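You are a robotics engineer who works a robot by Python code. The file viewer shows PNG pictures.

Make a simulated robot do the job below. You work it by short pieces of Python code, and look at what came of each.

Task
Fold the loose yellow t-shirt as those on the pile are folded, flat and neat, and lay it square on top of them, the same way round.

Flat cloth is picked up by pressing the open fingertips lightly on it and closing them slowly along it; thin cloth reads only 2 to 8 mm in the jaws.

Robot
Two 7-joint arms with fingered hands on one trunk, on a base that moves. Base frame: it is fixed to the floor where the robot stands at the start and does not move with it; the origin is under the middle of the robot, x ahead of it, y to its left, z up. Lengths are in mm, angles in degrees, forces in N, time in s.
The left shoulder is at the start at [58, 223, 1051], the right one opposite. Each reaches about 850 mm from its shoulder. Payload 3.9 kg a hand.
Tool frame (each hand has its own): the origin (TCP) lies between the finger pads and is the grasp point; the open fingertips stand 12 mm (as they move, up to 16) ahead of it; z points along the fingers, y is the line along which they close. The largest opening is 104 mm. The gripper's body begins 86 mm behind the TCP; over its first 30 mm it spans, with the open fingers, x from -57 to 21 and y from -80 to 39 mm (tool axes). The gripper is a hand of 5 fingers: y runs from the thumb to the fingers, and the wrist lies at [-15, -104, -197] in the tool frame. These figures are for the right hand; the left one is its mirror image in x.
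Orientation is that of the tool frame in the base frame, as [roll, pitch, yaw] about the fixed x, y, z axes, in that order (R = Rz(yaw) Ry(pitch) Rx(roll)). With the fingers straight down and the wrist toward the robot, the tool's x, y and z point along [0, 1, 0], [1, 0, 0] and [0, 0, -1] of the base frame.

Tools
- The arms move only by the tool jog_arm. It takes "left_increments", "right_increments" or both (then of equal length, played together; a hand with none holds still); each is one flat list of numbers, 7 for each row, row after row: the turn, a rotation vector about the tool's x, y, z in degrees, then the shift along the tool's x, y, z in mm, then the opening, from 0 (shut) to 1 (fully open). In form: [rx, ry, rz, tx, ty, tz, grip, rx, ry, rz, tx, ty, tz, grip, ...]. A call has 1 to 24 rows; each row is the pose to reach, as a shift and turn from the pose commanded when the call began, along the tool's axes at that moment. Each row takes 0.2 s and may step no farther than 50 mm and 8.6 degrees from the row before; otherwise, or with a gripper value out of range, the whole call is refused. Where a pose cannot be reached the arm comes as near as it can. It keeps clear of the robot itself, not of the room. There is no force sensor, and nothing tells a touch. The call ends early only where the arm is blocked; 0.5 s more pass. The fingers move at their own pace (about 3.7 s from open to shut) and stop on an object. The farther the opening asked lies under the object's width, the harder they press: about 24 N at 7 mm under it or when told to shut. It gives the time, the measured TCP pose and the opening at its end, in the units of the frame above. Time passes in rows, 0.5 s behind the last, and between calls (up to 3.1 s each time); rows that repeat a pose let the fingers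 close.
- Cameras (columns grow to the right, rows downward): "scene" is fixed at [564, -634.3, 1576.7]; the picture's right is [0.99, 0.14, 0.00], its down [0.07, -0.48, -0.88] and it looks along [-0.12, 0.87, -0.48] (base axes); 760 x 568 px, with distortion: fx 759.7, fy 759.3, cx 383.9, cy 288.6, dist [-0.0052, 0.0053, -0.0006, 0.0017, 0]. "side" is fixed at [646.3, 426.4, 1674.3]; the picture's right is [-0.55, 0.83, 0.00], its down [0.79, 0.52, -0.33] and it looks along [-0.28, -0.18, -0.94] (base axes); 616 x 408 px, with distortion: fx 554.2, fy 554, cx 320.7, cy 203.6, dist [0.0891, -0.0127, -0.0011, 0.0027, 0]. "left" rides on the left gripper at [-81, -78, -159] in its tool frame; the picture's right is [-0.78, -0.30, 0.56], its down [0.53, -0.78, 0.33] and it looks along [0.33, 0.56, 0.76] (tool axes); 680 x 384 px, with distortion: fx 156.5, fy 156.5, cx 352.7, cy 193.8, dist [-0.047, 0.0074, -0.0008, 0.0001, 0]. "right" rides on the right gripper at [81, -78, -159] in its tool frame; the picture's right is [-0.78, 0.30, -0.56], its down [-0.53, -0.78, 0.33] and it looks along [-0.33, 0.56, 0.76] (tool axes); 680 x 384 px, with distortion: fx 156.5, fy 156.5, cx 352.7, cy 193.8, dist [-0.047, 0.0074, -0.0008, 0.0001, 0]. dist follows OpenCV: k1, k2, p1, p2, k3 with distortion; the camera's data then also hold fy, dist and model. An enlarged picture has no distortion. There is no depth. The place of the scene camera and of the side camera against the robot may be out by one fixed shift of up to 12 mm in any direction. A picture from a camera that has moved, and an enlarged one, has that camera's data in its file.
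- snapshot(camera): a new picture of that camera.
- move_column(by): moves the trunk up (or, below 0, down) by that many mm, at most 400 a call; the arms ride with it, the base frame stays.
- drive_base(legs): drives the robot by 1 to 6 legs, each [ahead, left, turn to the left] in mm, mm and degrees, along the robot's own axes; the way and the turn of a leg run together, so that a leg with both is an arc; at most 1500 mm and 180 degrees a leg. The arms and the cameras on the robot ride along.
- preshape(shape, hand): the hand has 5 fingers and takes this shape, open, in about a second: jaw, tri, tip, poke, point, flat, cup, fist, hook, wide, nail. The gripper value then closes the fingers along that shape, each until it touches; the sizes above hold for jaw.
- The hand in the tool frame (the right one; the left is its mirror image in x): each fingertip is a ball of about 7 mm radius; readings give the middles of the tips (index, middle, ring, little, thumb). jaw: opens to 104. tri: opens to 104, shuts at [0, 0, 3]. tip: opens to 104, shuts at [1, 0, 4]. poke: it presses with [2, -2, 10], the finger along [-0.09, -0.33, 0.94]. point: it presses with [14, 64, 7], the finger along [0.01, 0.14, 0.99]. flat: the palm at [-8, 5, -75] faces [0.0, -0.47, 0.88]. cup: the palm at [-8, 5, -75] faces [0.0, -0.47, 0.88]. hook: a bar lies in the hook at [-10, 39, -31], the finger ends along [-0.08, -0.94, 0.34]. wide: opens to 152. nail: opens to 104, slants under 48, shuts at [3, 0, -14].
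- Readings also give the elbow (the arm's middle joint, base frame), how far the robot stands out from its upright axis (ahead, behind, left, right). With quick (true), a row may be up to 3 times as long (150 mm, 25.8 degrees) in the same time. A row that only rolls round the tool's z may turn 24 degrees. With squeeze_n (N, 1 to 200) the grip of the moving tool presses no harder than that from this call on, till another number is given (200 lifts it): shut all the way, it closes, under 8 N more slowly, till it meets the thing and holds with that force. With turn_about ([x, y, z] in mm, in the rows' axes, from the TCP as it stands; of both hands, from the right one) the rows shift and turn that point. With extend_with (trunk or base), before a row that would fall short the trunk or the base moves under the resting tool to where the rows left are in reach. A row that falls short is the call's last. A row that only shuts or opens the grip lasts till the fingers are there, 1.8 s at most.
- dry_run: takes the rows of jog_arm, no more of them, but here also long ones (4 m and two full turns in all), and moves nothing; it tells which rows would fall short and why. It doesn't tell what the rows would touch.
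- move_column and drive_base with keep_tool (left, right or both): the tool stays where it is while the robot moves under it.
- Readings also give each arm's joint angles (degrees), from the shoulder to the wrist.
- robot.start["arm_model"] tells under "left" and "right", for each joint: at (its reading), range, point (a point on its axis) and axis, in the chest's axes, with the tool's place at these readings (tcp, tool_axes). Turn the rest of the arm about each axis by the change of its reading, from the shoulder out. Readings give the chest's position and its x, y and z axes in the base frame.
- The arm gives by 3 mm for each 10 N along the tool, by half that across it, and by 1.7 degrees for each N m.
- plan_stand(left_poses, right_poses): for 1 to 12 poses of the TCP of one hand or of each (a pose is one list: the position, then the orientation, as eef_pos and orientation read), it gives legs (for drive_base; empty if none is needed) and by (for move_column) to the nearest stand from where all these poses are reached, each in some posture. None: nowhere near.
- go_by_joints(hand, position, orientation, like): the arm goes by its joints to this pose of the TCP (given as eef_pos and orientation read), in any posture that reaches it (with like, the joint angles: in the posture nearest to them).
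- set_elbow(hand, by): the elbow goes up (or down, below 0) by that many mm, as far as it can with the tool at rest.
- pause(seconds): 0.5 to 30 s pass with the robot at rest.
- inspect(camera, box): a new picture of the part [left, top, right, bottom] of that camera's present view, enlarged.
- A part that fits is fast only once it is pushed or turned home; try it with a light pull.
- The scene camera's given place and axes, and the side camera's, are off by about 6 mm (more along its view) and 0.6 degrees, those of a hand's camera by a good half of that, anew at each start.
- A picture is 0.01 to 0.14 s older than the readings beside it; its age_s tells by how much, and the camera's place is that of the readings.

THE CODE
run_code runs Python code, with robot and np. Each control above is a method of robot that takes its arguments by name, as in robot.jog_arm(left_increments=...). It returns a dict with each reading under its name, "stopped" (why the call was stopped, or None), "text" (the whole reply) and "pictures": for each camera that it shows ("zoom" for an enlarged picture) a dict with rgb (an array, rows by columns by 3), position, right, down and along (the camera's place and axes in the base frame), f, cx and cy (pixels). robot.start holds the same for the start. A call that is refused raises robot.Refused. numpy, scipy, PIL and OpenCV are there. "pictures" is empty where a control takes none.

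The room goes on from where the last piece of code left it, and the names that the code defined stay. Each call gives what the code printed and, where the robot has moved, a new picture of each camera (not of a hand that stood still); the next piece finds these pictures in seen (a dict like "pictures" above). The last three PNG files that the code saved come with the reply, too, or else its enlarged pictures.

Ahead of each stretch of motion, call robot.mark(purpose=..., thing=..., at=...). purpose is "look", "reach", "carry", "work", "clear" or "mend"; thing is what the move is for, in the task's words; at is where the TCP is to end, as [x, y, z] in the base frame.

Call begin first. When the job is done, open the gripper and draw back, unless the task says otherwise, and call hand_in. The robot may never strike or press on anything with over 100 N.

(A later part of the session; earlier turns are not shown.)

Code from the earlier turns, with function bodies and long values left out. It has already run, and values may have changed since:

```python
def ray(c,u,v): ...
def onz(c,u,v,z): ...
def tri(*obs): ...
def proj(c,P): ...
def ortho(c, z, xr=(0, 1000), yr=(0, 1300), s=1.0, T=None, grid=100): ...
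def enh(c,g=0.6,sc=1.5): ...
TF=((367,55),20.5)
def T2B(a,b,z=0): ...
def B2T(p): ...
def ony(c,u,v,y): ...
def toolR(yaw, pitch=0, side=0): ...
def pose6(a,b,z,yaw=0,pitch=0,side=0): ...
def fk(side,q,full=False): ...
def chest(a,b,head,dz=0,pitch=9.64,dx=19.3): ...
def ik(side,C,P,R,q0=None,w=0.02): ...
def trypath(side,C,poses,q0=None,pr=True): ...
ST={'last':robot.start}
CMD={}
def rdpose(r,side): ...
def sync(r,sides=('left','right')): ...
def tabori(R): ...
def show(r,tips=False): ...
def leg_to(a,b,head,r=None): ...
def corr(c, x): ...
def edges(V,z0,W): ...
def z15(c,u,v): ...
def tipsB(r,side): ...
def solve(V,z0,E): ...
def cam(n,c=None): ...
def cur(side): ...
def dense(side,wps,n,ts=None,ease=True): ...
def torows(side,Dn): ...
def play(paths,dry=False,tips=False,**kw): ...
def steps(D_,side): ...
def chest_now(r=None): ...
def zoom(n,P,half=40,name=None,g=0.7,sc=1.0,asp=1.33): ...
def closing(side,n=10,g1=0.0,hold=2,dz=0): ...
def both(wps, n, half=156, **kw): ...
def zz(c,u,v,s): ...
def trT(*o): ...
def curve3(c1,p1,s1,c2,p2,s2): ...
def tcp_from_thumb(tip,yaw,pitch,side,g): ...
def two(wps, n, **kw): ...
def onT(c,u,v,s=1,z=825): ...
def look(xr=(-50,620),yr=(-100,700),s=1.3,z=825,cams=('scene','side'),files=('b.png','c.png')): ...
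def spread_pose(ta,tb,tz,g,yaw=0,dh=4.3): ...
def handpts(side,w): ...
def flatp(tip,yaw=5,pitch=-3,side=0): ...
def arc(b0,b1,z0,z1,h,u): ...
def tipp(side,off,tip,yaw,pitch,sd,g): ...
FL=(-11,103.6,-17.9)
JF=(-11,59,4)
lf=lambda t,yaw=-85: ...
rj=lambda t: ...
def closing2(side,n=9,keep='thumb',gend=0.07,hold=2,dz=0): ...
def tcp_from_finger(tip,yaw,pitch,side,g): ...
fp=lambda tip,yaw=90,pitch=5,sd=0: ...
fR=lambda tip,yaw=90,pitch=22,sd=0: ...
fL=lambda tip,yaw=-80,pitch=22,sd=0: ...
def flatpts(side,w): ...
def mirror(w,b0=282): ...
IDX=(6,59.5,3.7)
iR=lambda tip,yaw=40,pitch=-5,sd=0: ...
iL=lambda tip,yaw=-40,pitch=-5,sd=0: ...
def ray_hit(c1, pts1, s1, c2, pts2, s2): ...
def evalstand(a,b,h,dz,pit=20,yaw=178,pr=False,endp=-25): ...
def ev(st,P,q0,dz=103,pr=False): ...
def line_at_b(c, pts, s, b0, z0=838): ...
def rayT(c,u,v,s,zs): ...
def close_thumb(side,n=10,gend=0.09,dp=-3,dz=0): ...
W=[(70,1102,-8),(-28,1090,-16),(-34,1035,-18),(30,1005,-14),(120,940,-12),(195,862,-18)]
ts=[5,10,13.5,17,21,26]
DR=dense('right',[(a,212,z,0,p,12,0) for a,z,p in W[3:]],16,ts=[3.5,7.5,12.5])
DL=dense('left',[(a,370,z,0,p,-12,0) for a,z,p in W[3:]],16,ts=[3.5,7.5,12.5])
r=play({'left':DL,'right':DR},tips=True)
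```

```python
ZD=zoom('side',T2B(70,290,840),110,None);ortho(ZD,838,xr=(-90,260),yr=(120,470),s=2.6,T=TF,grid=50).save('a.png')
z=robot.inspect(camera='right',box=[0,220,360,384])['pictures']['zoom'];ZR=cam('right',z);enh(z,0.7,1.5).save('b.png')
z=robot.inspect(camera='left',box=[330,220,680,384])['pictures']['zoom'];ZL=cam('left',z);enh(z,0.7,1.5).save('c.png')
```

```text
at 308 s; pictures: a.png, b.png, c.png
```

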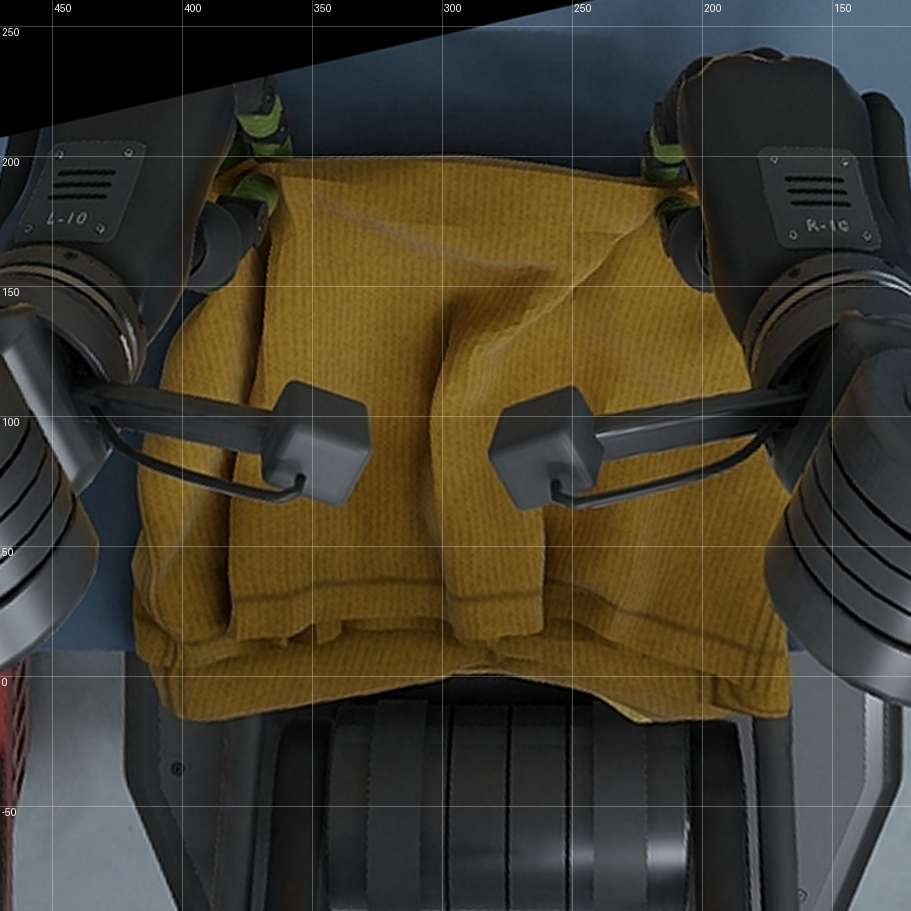

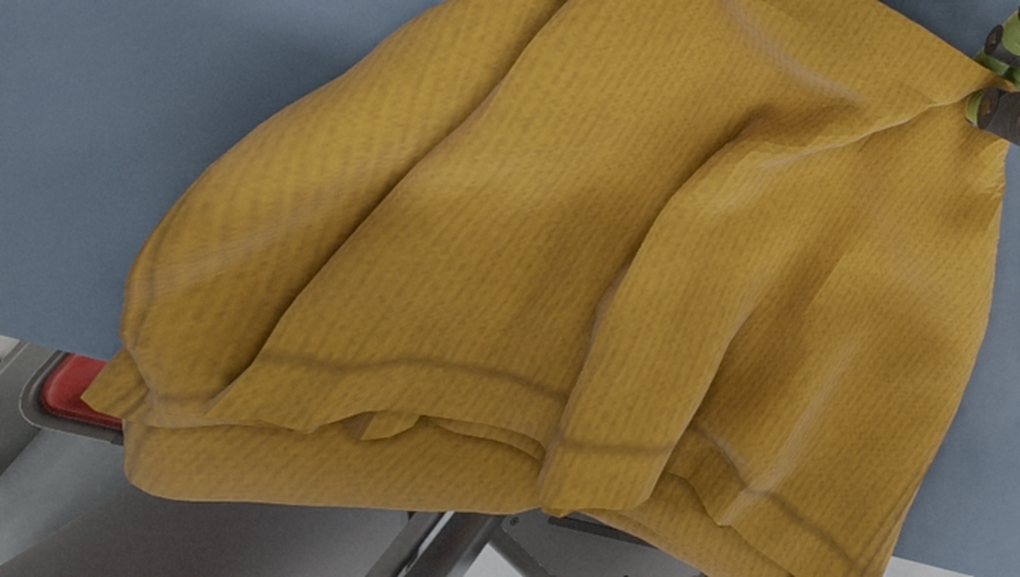

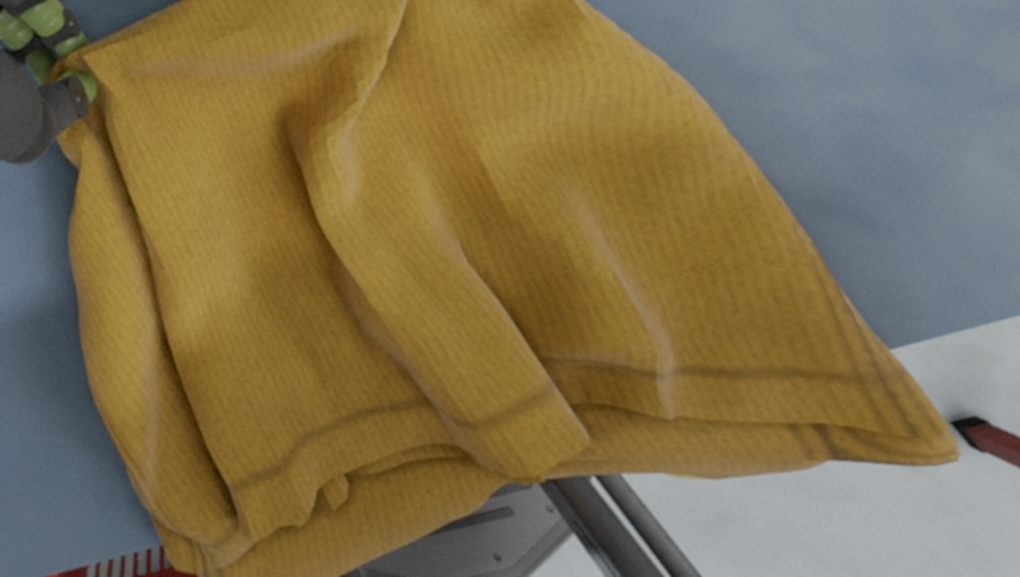

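```python
robot.mark(purpose='mend',thing='hem corners of the yellow t-shirt',at=[float(x) for x in T2B(0,180,880)])
WR=[(204,212,851,0,-16,12,0.22),(210,208,853,0,-12,12,0.34),(205,202,890,0,-5,10,0.42),(90,185,915,0,12,8,0.45),(15,178,900,0,25,6,0.45)]
WL=[(204,370,851,0,-16,-12,0.22),(210,375,853,0,-12,-12,0.34),(205,382,890,0,-5,-10,0.42),(90,400,920,0,12,-8,0.45),(20,405,905,0,25,-6,0.45)]
ts=[3,5,8,14,19]
DR=dense('right',WR,19,ts=ts,ease=False);DL=dense('left',WL,19,ts=ts,ease=False);DL[:,6]=np.maximum(DL[:,6],0.17);DR[:,6]=np.maximum(DR[:,6],0.17)
print(steps(DR,'right'))
r=play({'left':DL,'right':DR},dry=True)
if 'every row' in r['text']:
    r=play({'left':DL,'right':DR},tips=False)
    ZR=zoom('right',T2B(-5,200,825),50,'a.png',sc=1.4);ZL=zoom('left',T2B(0,395,825),50,'b.png',sc=1.4)
    ZD=zoom('side',T2B(70,290,840),110,None);ortho(ZD,838,xr=(-90,260),yr=(120,470),s=2.6,T=TF,grid=50).save('c.png')
```

```text
(np.float64(25.0), np.float64(3.0))
left hand would fall short: row 15, 16, 17, 18, 19 (row 15: joint 4 at its end (1 is at the shoulder); short by 6.0 mm and 1.0 degrees; the last pose is in reach with the trunk moved by 100.0 mm; with extend_with the robot looks for a place from which the rows are in reach)
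right hand would fall short: row 15, 16, 17, 18, 19 (row 15: joint 4 at its end (1 is at the shoulder); short by 5.0 mm and 1.0 degrees; the last pose is in reach with the trunk moved by 100.0 mm; with extend_with the robot looks for a place from which the rows are in reach)
left fingertips at the last pose, as now bent (base frame): [[256.0, 439.0, 907.0], [249.0, 454.0, 905.0], [241.0, 469.0, 905.0], [233.0, 483.0, 915.0], [241.0, 438.0, 902.0]]
right fingertips at the last pose, as now bent (base frame): [[323.0, 236.0, 899.0], [330.0, 220.0, 897.0], [329.0, 203.0, 896.0], [332.0, 186.0, 908.0], [310.0, 226.0, 892.0]]
at 308 s; pictures: scene, side
```

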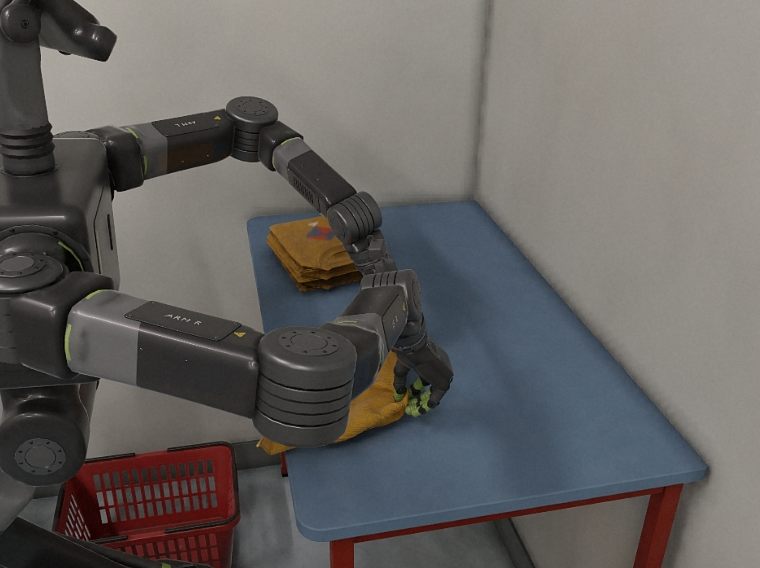

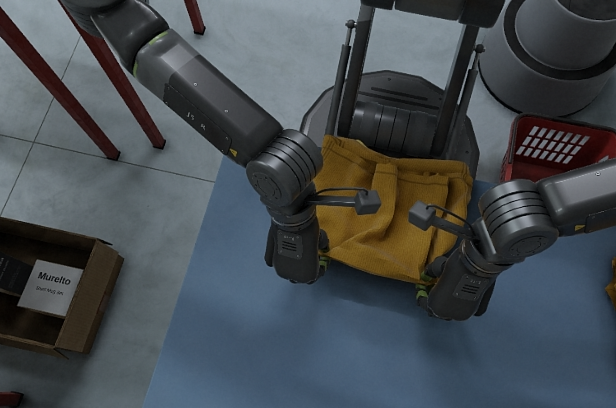

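```python
import inspect as _ins, types
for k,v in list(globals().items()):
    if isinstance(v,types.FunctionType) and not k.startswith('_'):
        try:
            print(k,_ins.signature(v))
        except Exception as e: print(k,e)
print(TF)
print(CMD)
print(ST.keys())
from PIL import Image
for c in ['scene','side']:
    r=robot.snapshot(camera=c)
    Image.fromarray(r['pictures'][c]['rgb']).resize((r['pictures'][c]['rgb'].shape[1]*2,r['pictures'][c]['rgb'].shape[0]*2),Image.LANCZOS).save(f'/tmp/{c}_now.png')
print(ST['last']['text'])
```

```text
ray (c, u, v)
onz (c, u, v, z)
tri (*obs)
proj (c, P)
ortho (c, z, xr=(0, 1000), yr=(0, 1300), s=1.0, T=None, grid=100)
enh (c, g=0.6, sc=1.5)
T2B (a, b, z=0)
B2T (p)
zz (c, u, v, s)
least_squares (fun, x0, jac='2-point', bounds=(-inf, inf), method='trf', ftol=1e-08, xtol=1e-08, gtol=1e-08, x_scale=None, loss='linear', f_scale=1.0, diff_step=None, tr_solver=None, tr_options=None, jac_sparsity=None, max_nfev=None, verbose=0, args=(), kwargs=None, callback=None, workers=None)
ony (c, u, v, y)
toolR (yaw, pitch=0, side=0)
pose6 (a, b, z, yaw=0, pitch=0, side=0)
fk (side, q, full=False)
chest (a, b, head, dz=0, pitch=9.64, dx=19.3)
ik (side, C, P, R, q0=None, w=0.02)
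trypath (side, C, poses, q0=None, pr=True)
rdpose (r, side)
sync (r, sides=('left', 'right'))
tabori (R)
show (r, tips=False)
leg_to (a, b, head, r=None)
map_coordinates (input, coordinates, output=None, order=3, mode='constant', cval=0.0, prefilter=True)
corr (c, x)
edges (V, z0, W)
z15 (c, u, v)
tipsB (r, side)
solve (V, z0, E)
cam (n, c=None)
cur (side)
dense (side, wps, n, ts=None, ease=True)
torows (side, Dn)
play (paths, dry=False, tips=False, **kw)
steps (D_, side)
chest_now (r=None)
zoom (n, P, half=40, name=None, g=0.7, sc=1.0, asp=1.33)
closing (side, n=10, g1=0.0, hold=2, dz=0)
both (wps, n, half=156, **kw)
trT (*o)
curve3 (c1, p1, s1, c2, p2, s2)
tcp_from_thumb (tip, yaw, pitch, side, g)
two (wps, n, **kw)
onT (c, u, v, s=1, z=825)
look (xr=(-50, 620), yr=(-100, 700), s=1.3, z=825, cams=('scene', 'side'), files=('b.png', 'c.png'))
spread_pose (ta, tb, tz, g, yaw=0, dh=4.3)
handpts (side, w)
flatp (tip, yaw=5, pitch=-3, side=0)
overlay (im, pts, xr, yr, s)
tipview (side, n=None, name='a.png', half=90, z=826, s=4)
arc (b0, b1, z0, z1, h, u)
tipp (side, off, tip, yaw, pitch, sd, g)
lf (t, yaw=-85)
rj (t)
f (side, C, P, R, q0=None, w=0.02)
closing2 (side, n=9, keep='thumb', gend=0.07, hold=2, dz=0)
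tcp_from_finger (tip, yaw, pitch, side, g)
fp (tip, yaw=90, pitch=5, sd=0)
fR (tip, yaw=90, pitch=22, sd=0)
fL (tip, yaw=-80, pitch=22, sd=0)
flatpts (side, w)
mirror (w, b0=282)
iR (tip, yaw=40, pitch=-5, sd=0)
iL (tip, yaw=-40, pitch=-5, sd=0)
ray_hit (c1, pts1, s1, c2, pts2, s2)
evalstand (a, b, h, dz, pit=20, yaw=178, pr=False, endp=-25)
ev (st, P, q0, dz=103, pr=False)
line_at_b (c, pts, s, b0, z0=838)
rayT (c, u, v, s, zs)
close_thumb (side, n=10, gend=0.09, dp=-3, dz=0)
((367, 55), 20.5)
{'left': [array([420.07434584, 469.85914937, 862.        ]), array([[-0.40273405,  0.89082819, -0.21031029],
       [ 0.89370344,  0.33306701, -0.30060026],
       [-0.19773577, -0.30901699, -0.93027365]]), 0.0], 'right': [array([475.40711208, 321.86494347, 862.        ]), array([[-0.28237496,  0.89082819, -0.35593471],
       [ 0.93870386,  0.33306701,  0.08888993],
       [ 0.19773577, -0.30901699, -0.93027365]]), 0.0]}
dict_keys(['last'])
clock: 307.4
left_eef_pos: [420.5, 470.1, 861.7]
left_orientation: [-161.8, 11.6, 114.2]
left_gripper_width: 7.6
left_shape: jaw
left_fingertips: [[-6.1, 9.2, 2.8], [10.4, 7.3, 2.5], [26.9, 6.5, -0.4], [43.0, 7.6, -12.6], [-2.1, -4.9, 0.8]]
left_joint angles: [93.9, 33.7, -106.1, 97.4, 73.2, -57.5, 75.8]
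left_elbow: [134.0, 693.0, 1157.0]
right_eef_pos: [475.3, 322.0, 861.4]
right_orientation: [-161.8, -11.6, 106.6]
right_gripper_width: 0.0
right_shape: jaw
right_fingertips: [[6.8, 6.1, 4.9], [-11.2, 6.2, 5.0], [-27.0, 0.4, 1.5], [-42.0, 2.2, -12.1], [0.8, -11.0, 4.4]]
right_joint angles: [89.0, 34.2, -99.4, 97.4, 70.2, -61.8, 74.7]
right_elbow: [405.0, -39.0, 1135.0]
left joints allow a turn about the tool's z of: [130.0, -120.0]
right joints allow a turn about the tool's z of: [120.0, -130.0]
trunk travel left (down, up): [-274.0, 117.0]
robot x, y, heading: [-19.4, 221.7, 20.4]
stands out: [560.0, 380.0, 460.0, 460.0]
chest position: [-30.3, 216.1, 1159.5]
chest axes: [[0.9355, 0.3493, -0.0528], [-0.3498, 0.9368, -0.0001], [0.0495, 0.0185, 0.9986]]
at 308 s; pictures: scene_now.png, side_now.png
```

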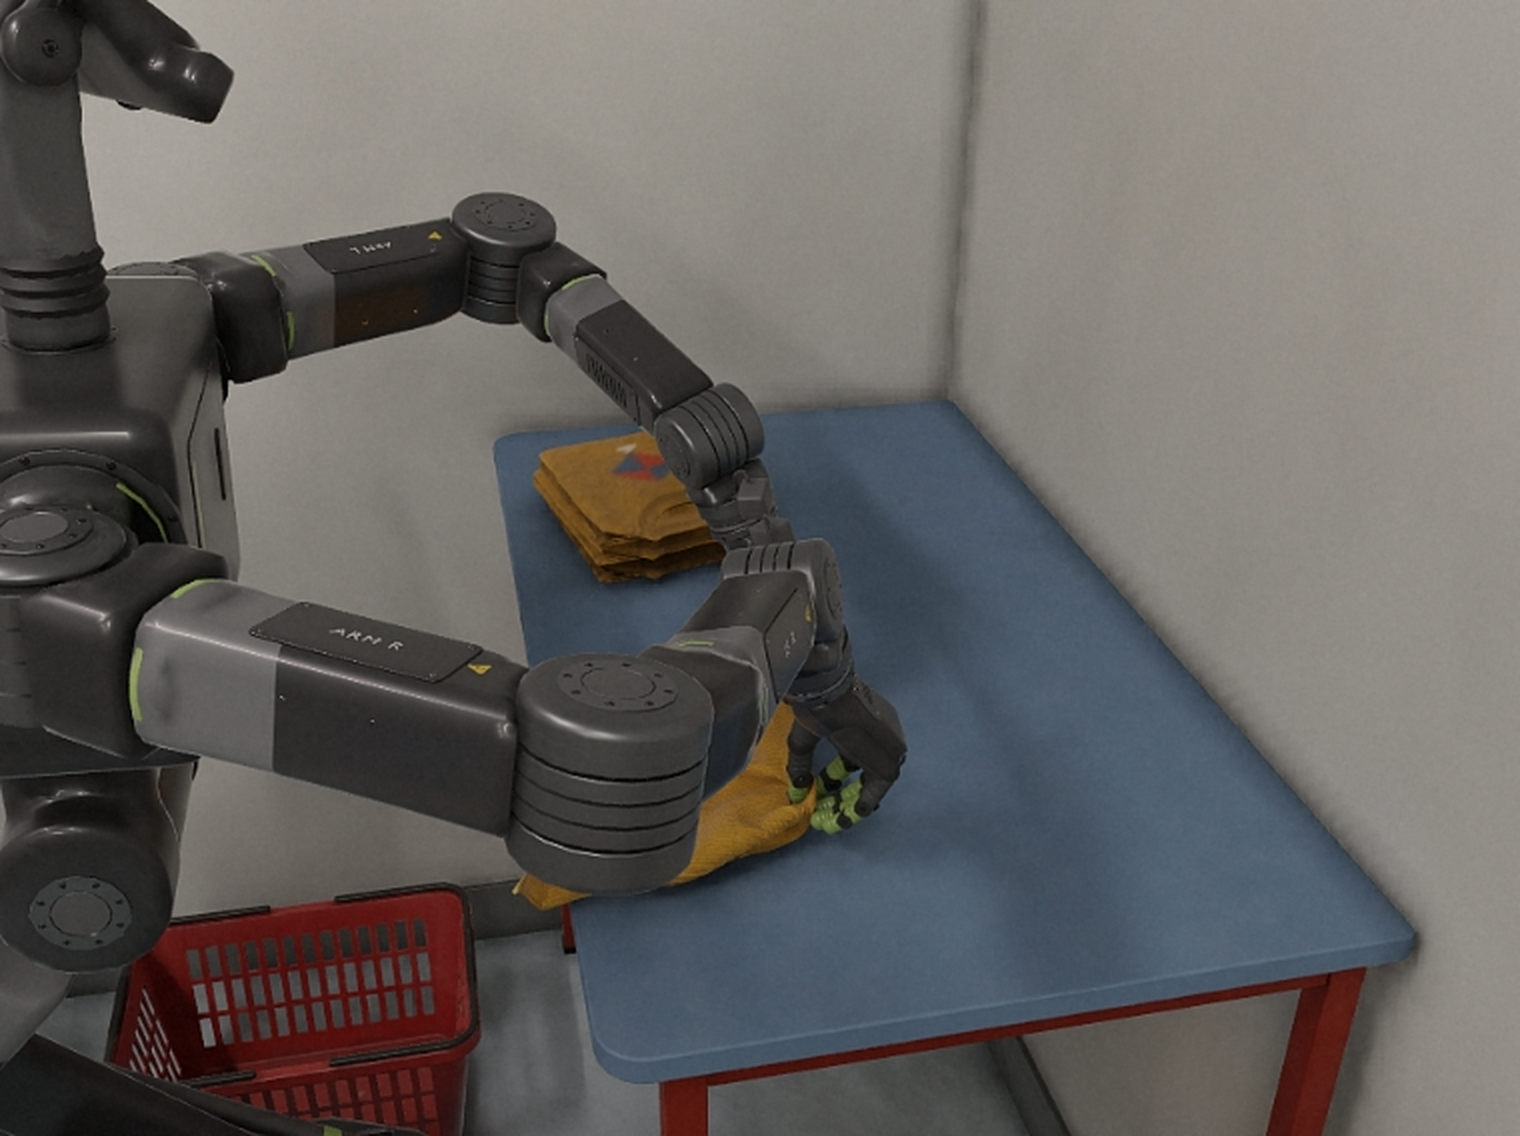

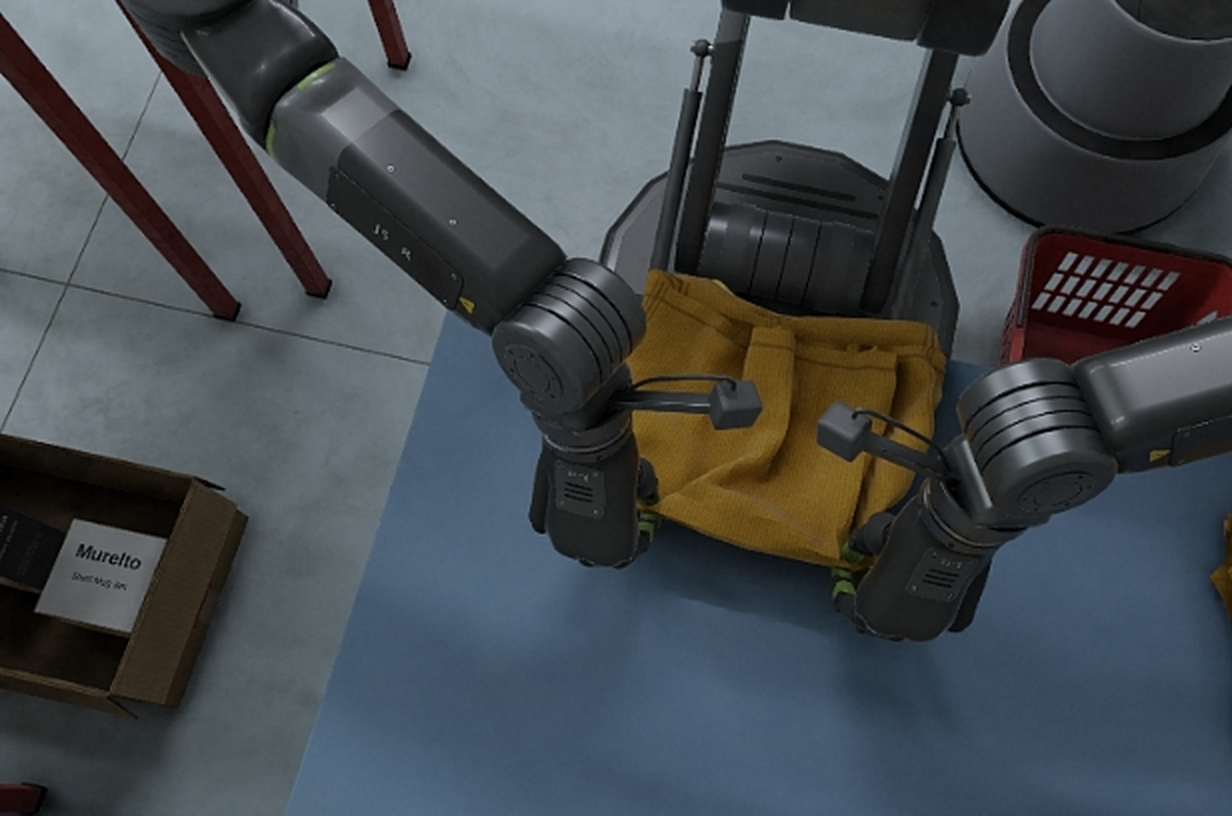

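```python
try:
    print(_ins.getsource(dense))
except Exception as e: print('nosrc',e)
print(cur('left'),cur('right'))
print(FL,JF,IDX)
for n in ['left','right']:
    r=robot.snapshot(camera=n)
    im=r['pictures'][n]['rgb']
    Image.fromarray(im).resize((1360,768),Image.LANCZOS).save(f'/tmp/{n}_now.png')
z=zoom('side',T2B(90,290,835),half=200,name='/tmp/a.png',sc=2)
print(type(z))
```

```text
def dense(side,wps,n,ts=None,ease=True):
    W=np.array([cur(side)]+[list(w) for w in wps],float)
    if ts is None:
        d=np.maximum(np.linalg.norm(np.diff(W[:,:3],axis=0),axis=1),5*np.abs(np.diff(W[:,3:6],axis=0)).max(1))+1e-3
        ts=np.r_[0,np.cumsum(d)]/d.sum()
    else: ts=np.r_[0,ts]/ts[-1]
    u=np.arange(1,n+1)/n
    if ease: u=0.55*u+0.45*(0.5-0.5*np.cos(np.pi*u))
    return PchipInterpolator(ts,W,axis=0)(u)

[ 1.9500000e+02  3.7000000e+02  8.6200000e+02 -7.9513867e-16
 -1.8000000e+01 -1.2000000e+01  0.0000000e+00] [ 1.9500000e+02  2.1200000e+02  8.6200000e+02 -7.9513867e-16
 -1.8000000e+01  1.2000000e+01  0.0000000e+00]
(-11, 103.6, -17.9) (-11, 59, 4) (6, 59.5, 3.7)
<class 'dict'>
at 308 s; pictures: left_now.png, right_now.png, a.png
```

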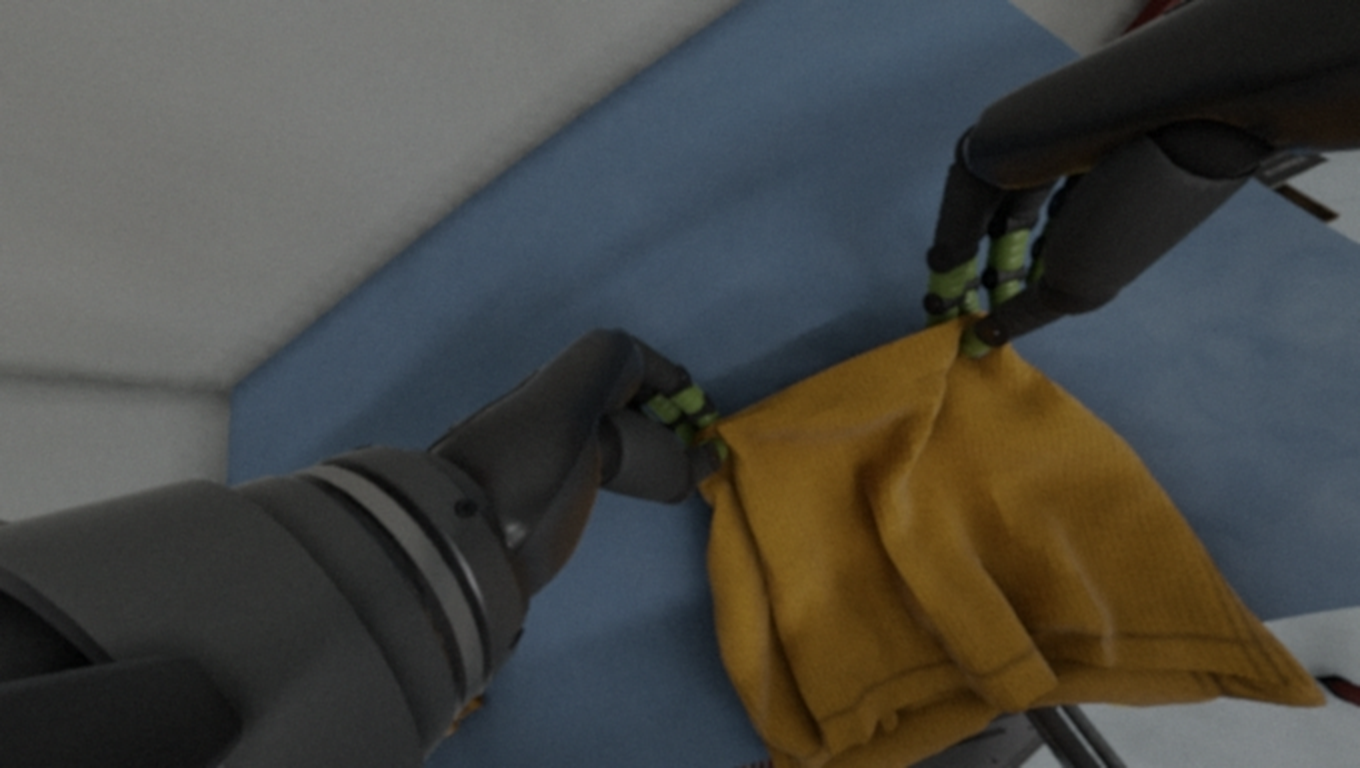

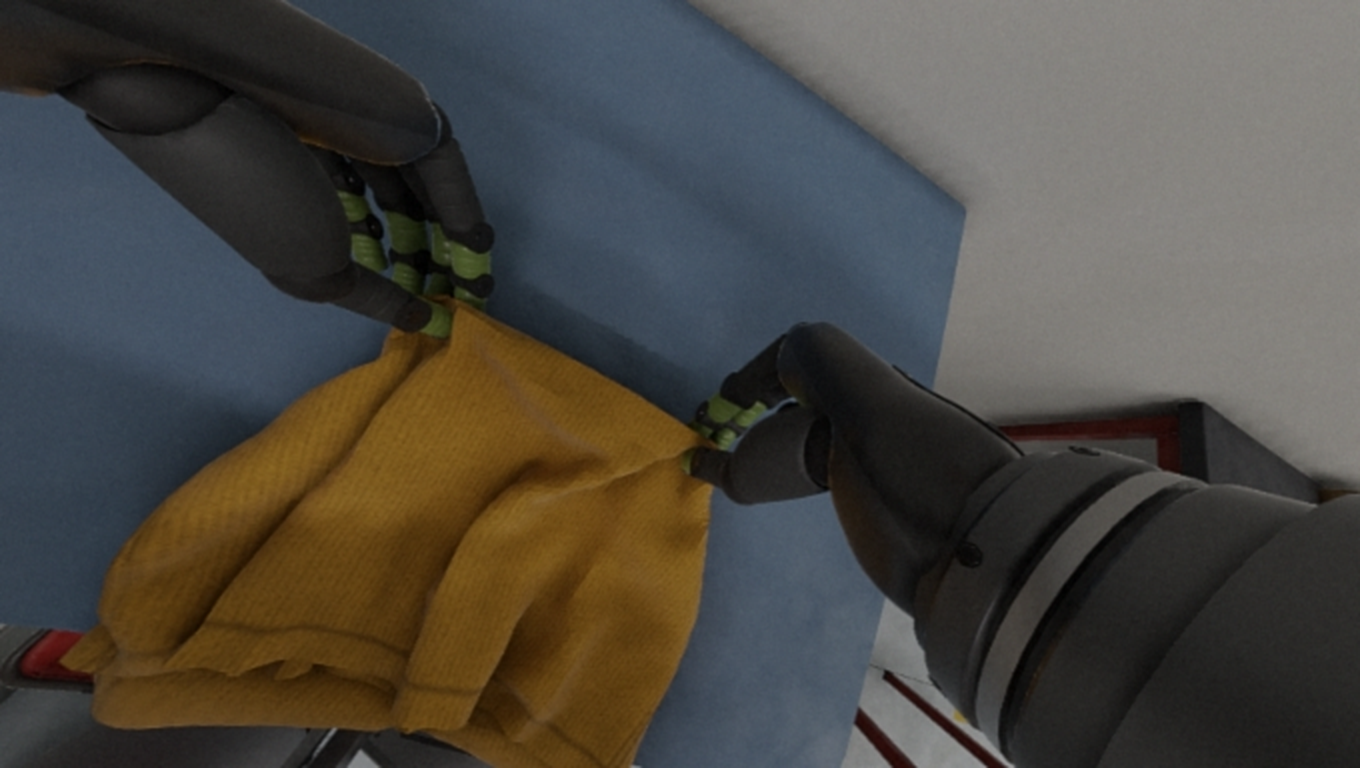

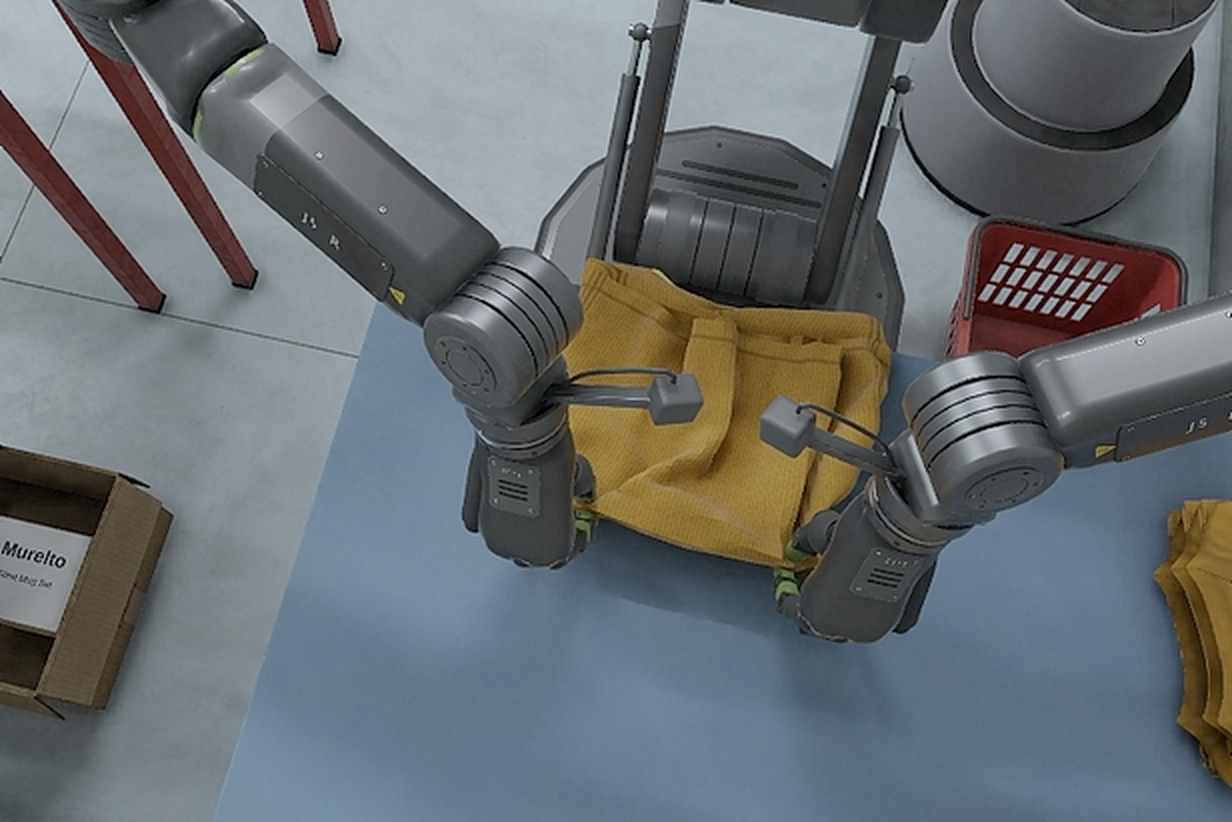

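```python
def thumbtip(side):
    w=cur(side);return B2T(T2B(*w[:3])+toolR(*w[3:6])@np.array([0,-(w[6]*52+7.5),3]))
tR,tL=thumbtip('right'),thumbtip('left');print(tR,tL)
wR=[tcp_from_thumb(tR+[0,0,1],0,-16,12,0.25),tcp_from_thumb(tR+[-5,-8,35],0,-5,10,0.45),(150,172,925,8,28,0,0.55)]
wL=[tcp_from_thumb(tL+[0,0,1],0,-16,-12,0.25),tcp_from_thumb(tL+[-5,8,35],0,-5,-10,0.45),(160,412,925,-8,28,0,0.55)]
DR=dense('right',wR,16,ts=[4,8,16]);DL=dense('left',wL,16,ts=[4,8,16])
print(steps(DR,'right'),steps(DL,'left'))
r=play({'left':DL,'right':DR},dry=True)
```

```text
[186.96028343 212.62373507 861.52680651] [186.96028343 369.37626493 861.52680651]
(np.float64(15.6), np.float64(4.9)) (np.float64(15.6), np.float64(4.9))
every row is in reach
left fingertips at the last pose, as now bent (base frame): [[384.0, 493.0, 927.0], [378.0, 509.0, 926.0], [372.0, 524.0, 928.0], [365.0, 538.0, 939.0], [369.0, 494.0, 922.0]]
right fingertips at the last pose, as now bent (base frame): [[451.0, 278.0, 923.0], [459.0, 263.0, 923.0], [460.0, 245.0, 924.0], [464.0, 230.0, 936.0], [440.0, 266.0, 916.0]]
at 308 s; pictures: scene, side
```

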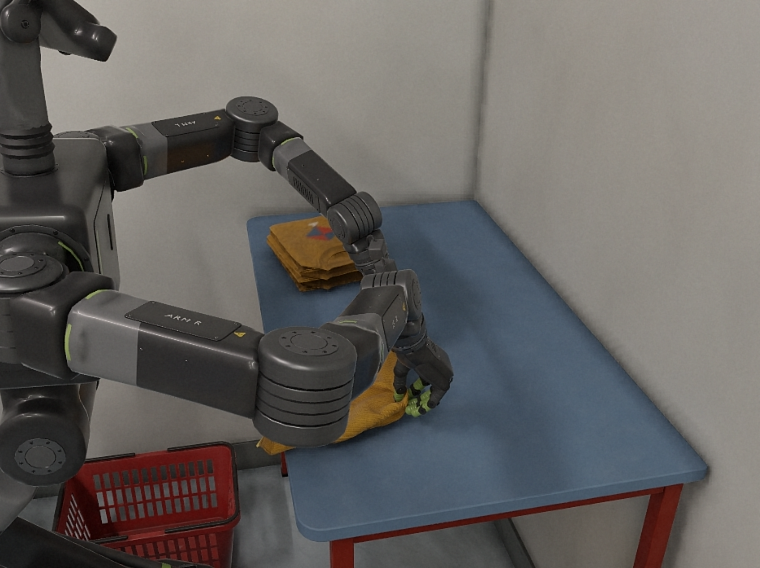

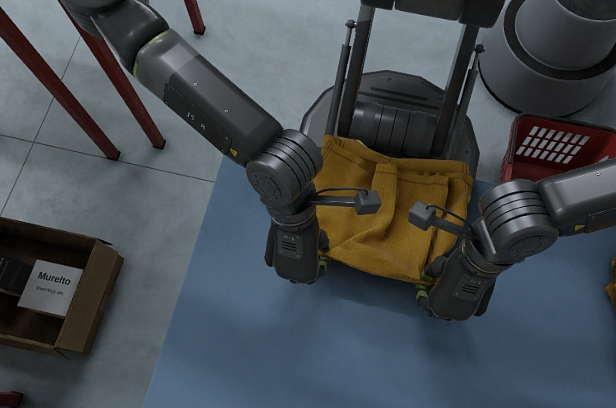

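```python
cs=cam('side')
for p in [(960,120),(1000,185),(1060,215),(1120,228),(975,40),(405,66),(232,316),(320,293)]:
    print(p,onT(cs,*p,2,0))
robot.mark(purpose='mend',thing='yellow t-shirt (let go of the fold, go to the hem corners)',at=[float(x) for x in T2B(30,172,925)])
r=play({'left':DL,'right':DR})
```

```text
(960, 120) [-821.9  542.    -0. ]
(1000, 185) [-709.4  625.9    0. ]
(1060, 215) [-673.6  729.9    0. ]
(1120, 228) [-670.   827.7    0. ]
(975, 40) [-989.8  543.5    0. ]
(405, 66) [-710.9 -431.7    0. ]
(232, 316) [-182.7 -564.7    0. ]
(320, 293) [-255.1 -439.9    0. ]
t 311.9 stopped None base [-304.  291.] -0.1 chest [-317.  290. 1159.] pitch 3.0
  left [160.5 412.2 925. ] [-7.8 27.9 -0.2] w 55.2 dev [ 0.4  0.4 -0. ] q [  93.   47. -115.  134.    4.  -76.  103.] elb [ -40.  739. 1149.]
  right [149.9 172.3 924.4] [ 8.4 27.7 -0.2] w 55.7 dev [-0.2  0.3 -0.6] q [  87.   47. -109.  136.    4.  -78.   99.] elb [ -44. -162. 1128.]
at 312 s; pictures: scene, right, left, side
```

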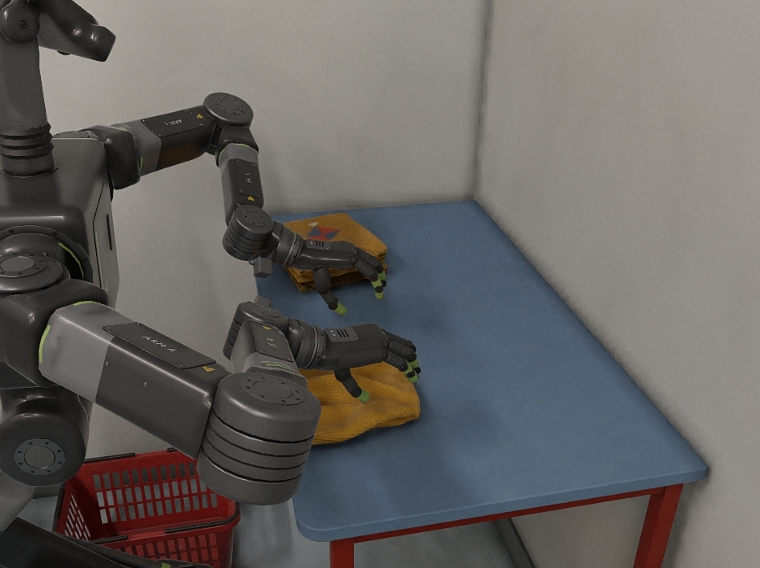

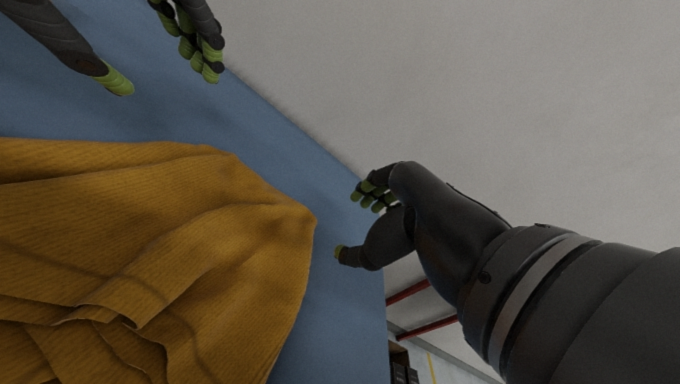

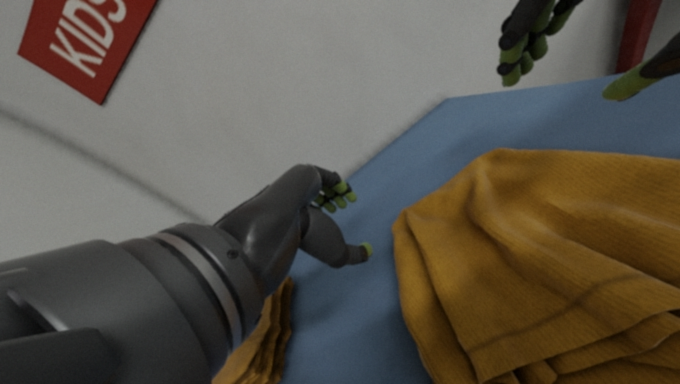

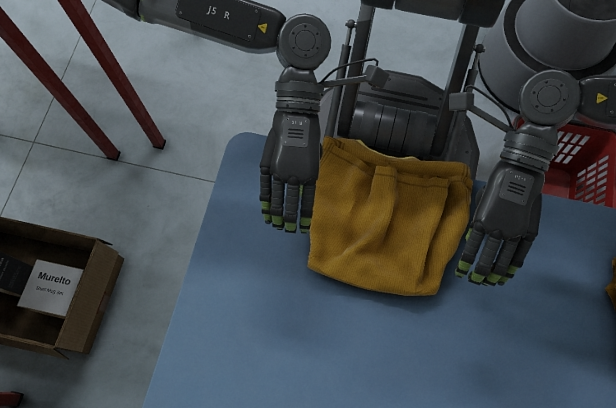

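```python
r=robot.drive_base(legs=[leg_to(-470,285,0)]);sync(r);show(r)
cR=zoom('right',T2B(5,215,835),half=85,name='/tmp/a.png',sc=1.5)
cL=zoom('left',T2B(10,380,835),half=85,name='/tmp/b.png',sc=1.5)
cS=zoom('side',T2B(70,290,835),half=95,name='/tmp/c.png',sc=2)
```

```text
t 313.8 stopped None base [-470.  285.] 0.2 chest [-485.  284. 1159.] pitch 2.9
  left [ -8.  406.3 925.6] [-7.7 27.9 -0.2] w 55.2 dev [0. 0. 0.] q [  93.   47. -115.  134.    4.  -76.  103.] elb [-207.  733. 1149.]
  right [-17.5 166.7 925.3] [ 8.2 28.   0.1] w 55.7 dev [0. 0. 0.] q [  87.   48. -109.  136.    3.  -78.   99.] elb [-211. -168. 1127.]
at 314 s; pictures: scene, right, left, side, a.png, b.png, c.png
```

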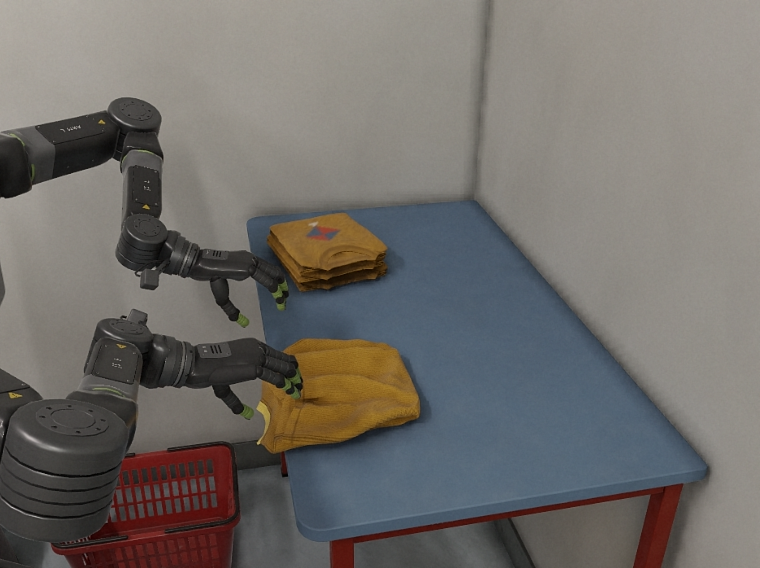

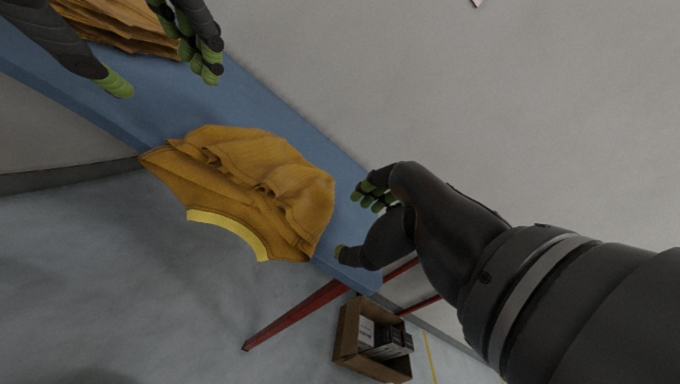

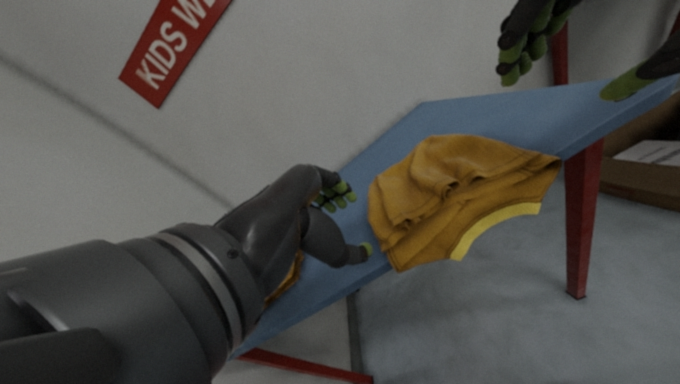

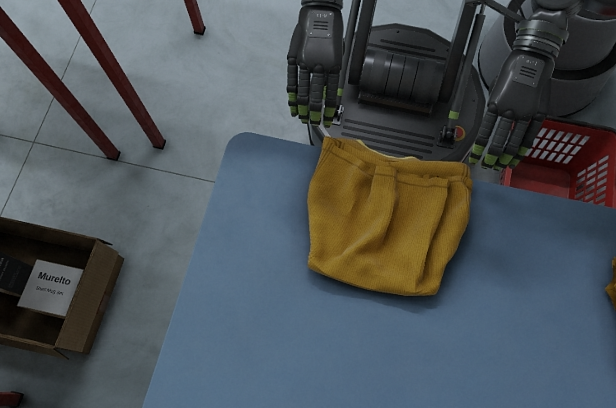

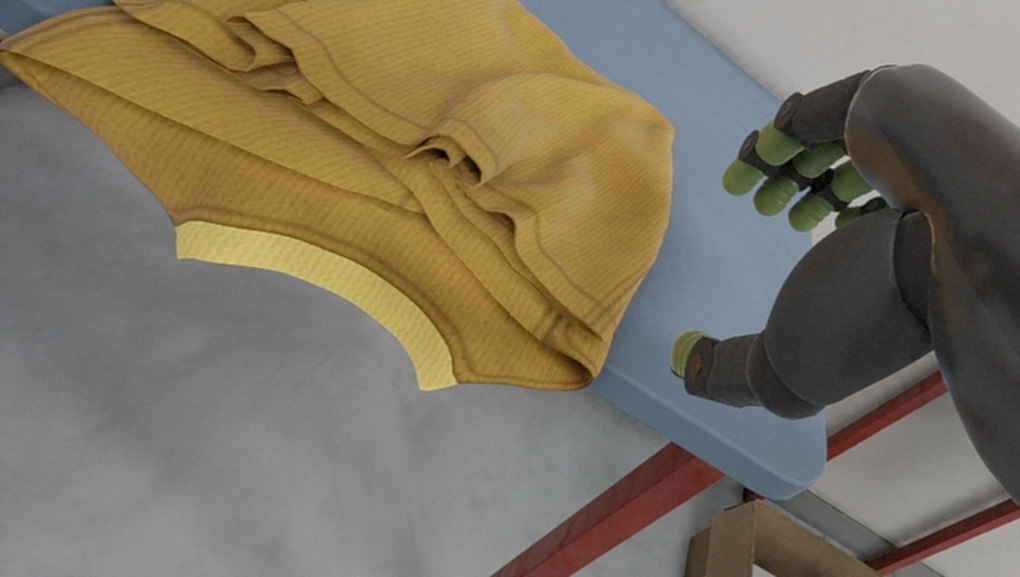

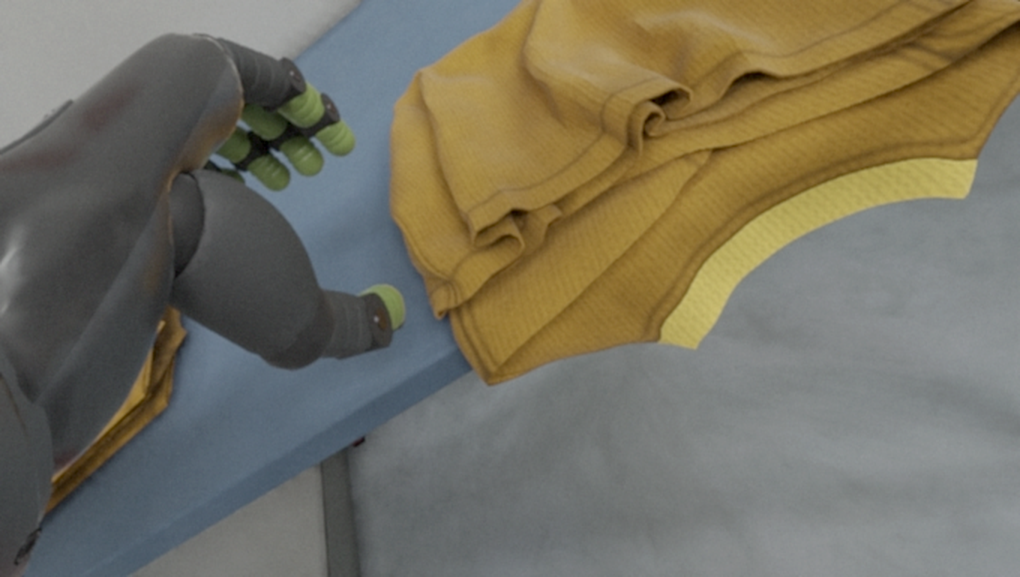

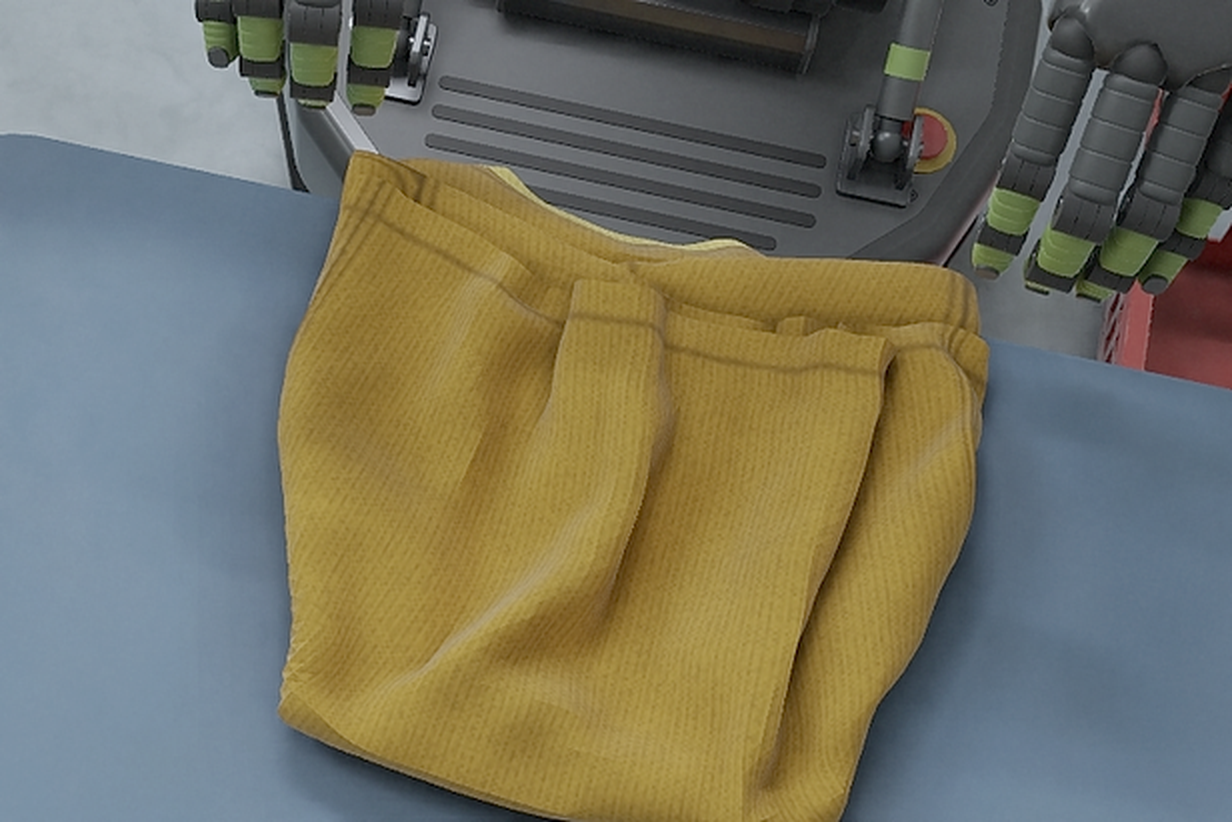

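```python
print('R corner',trT(zz(cR,602,338,1.5),zz(cS,392,181,2)))
print('L corner',trT(zz(cL,441,318,1.5),zz(cS,985,338,2)))
P=T2B(5,200,838)
cR1=zoom('right',P,half=36,name='/tmp/a.png',sc=1.5)
cL1=zoom('left',P,half=36,name='/tmp/b.png',sc=1.5)
cC1=zoom('scene',P,half=48,name='/tmp/c.png',sc=1.5)
```

```text
R corner (array([ -3.2, 178.4, 839.7]), [6.5, 6.5])
L corner (array([  9.2, 416.1, 835.2]), [0.9, 0.9])
at 314 s; pictures: a.png, b.png, c.png
```

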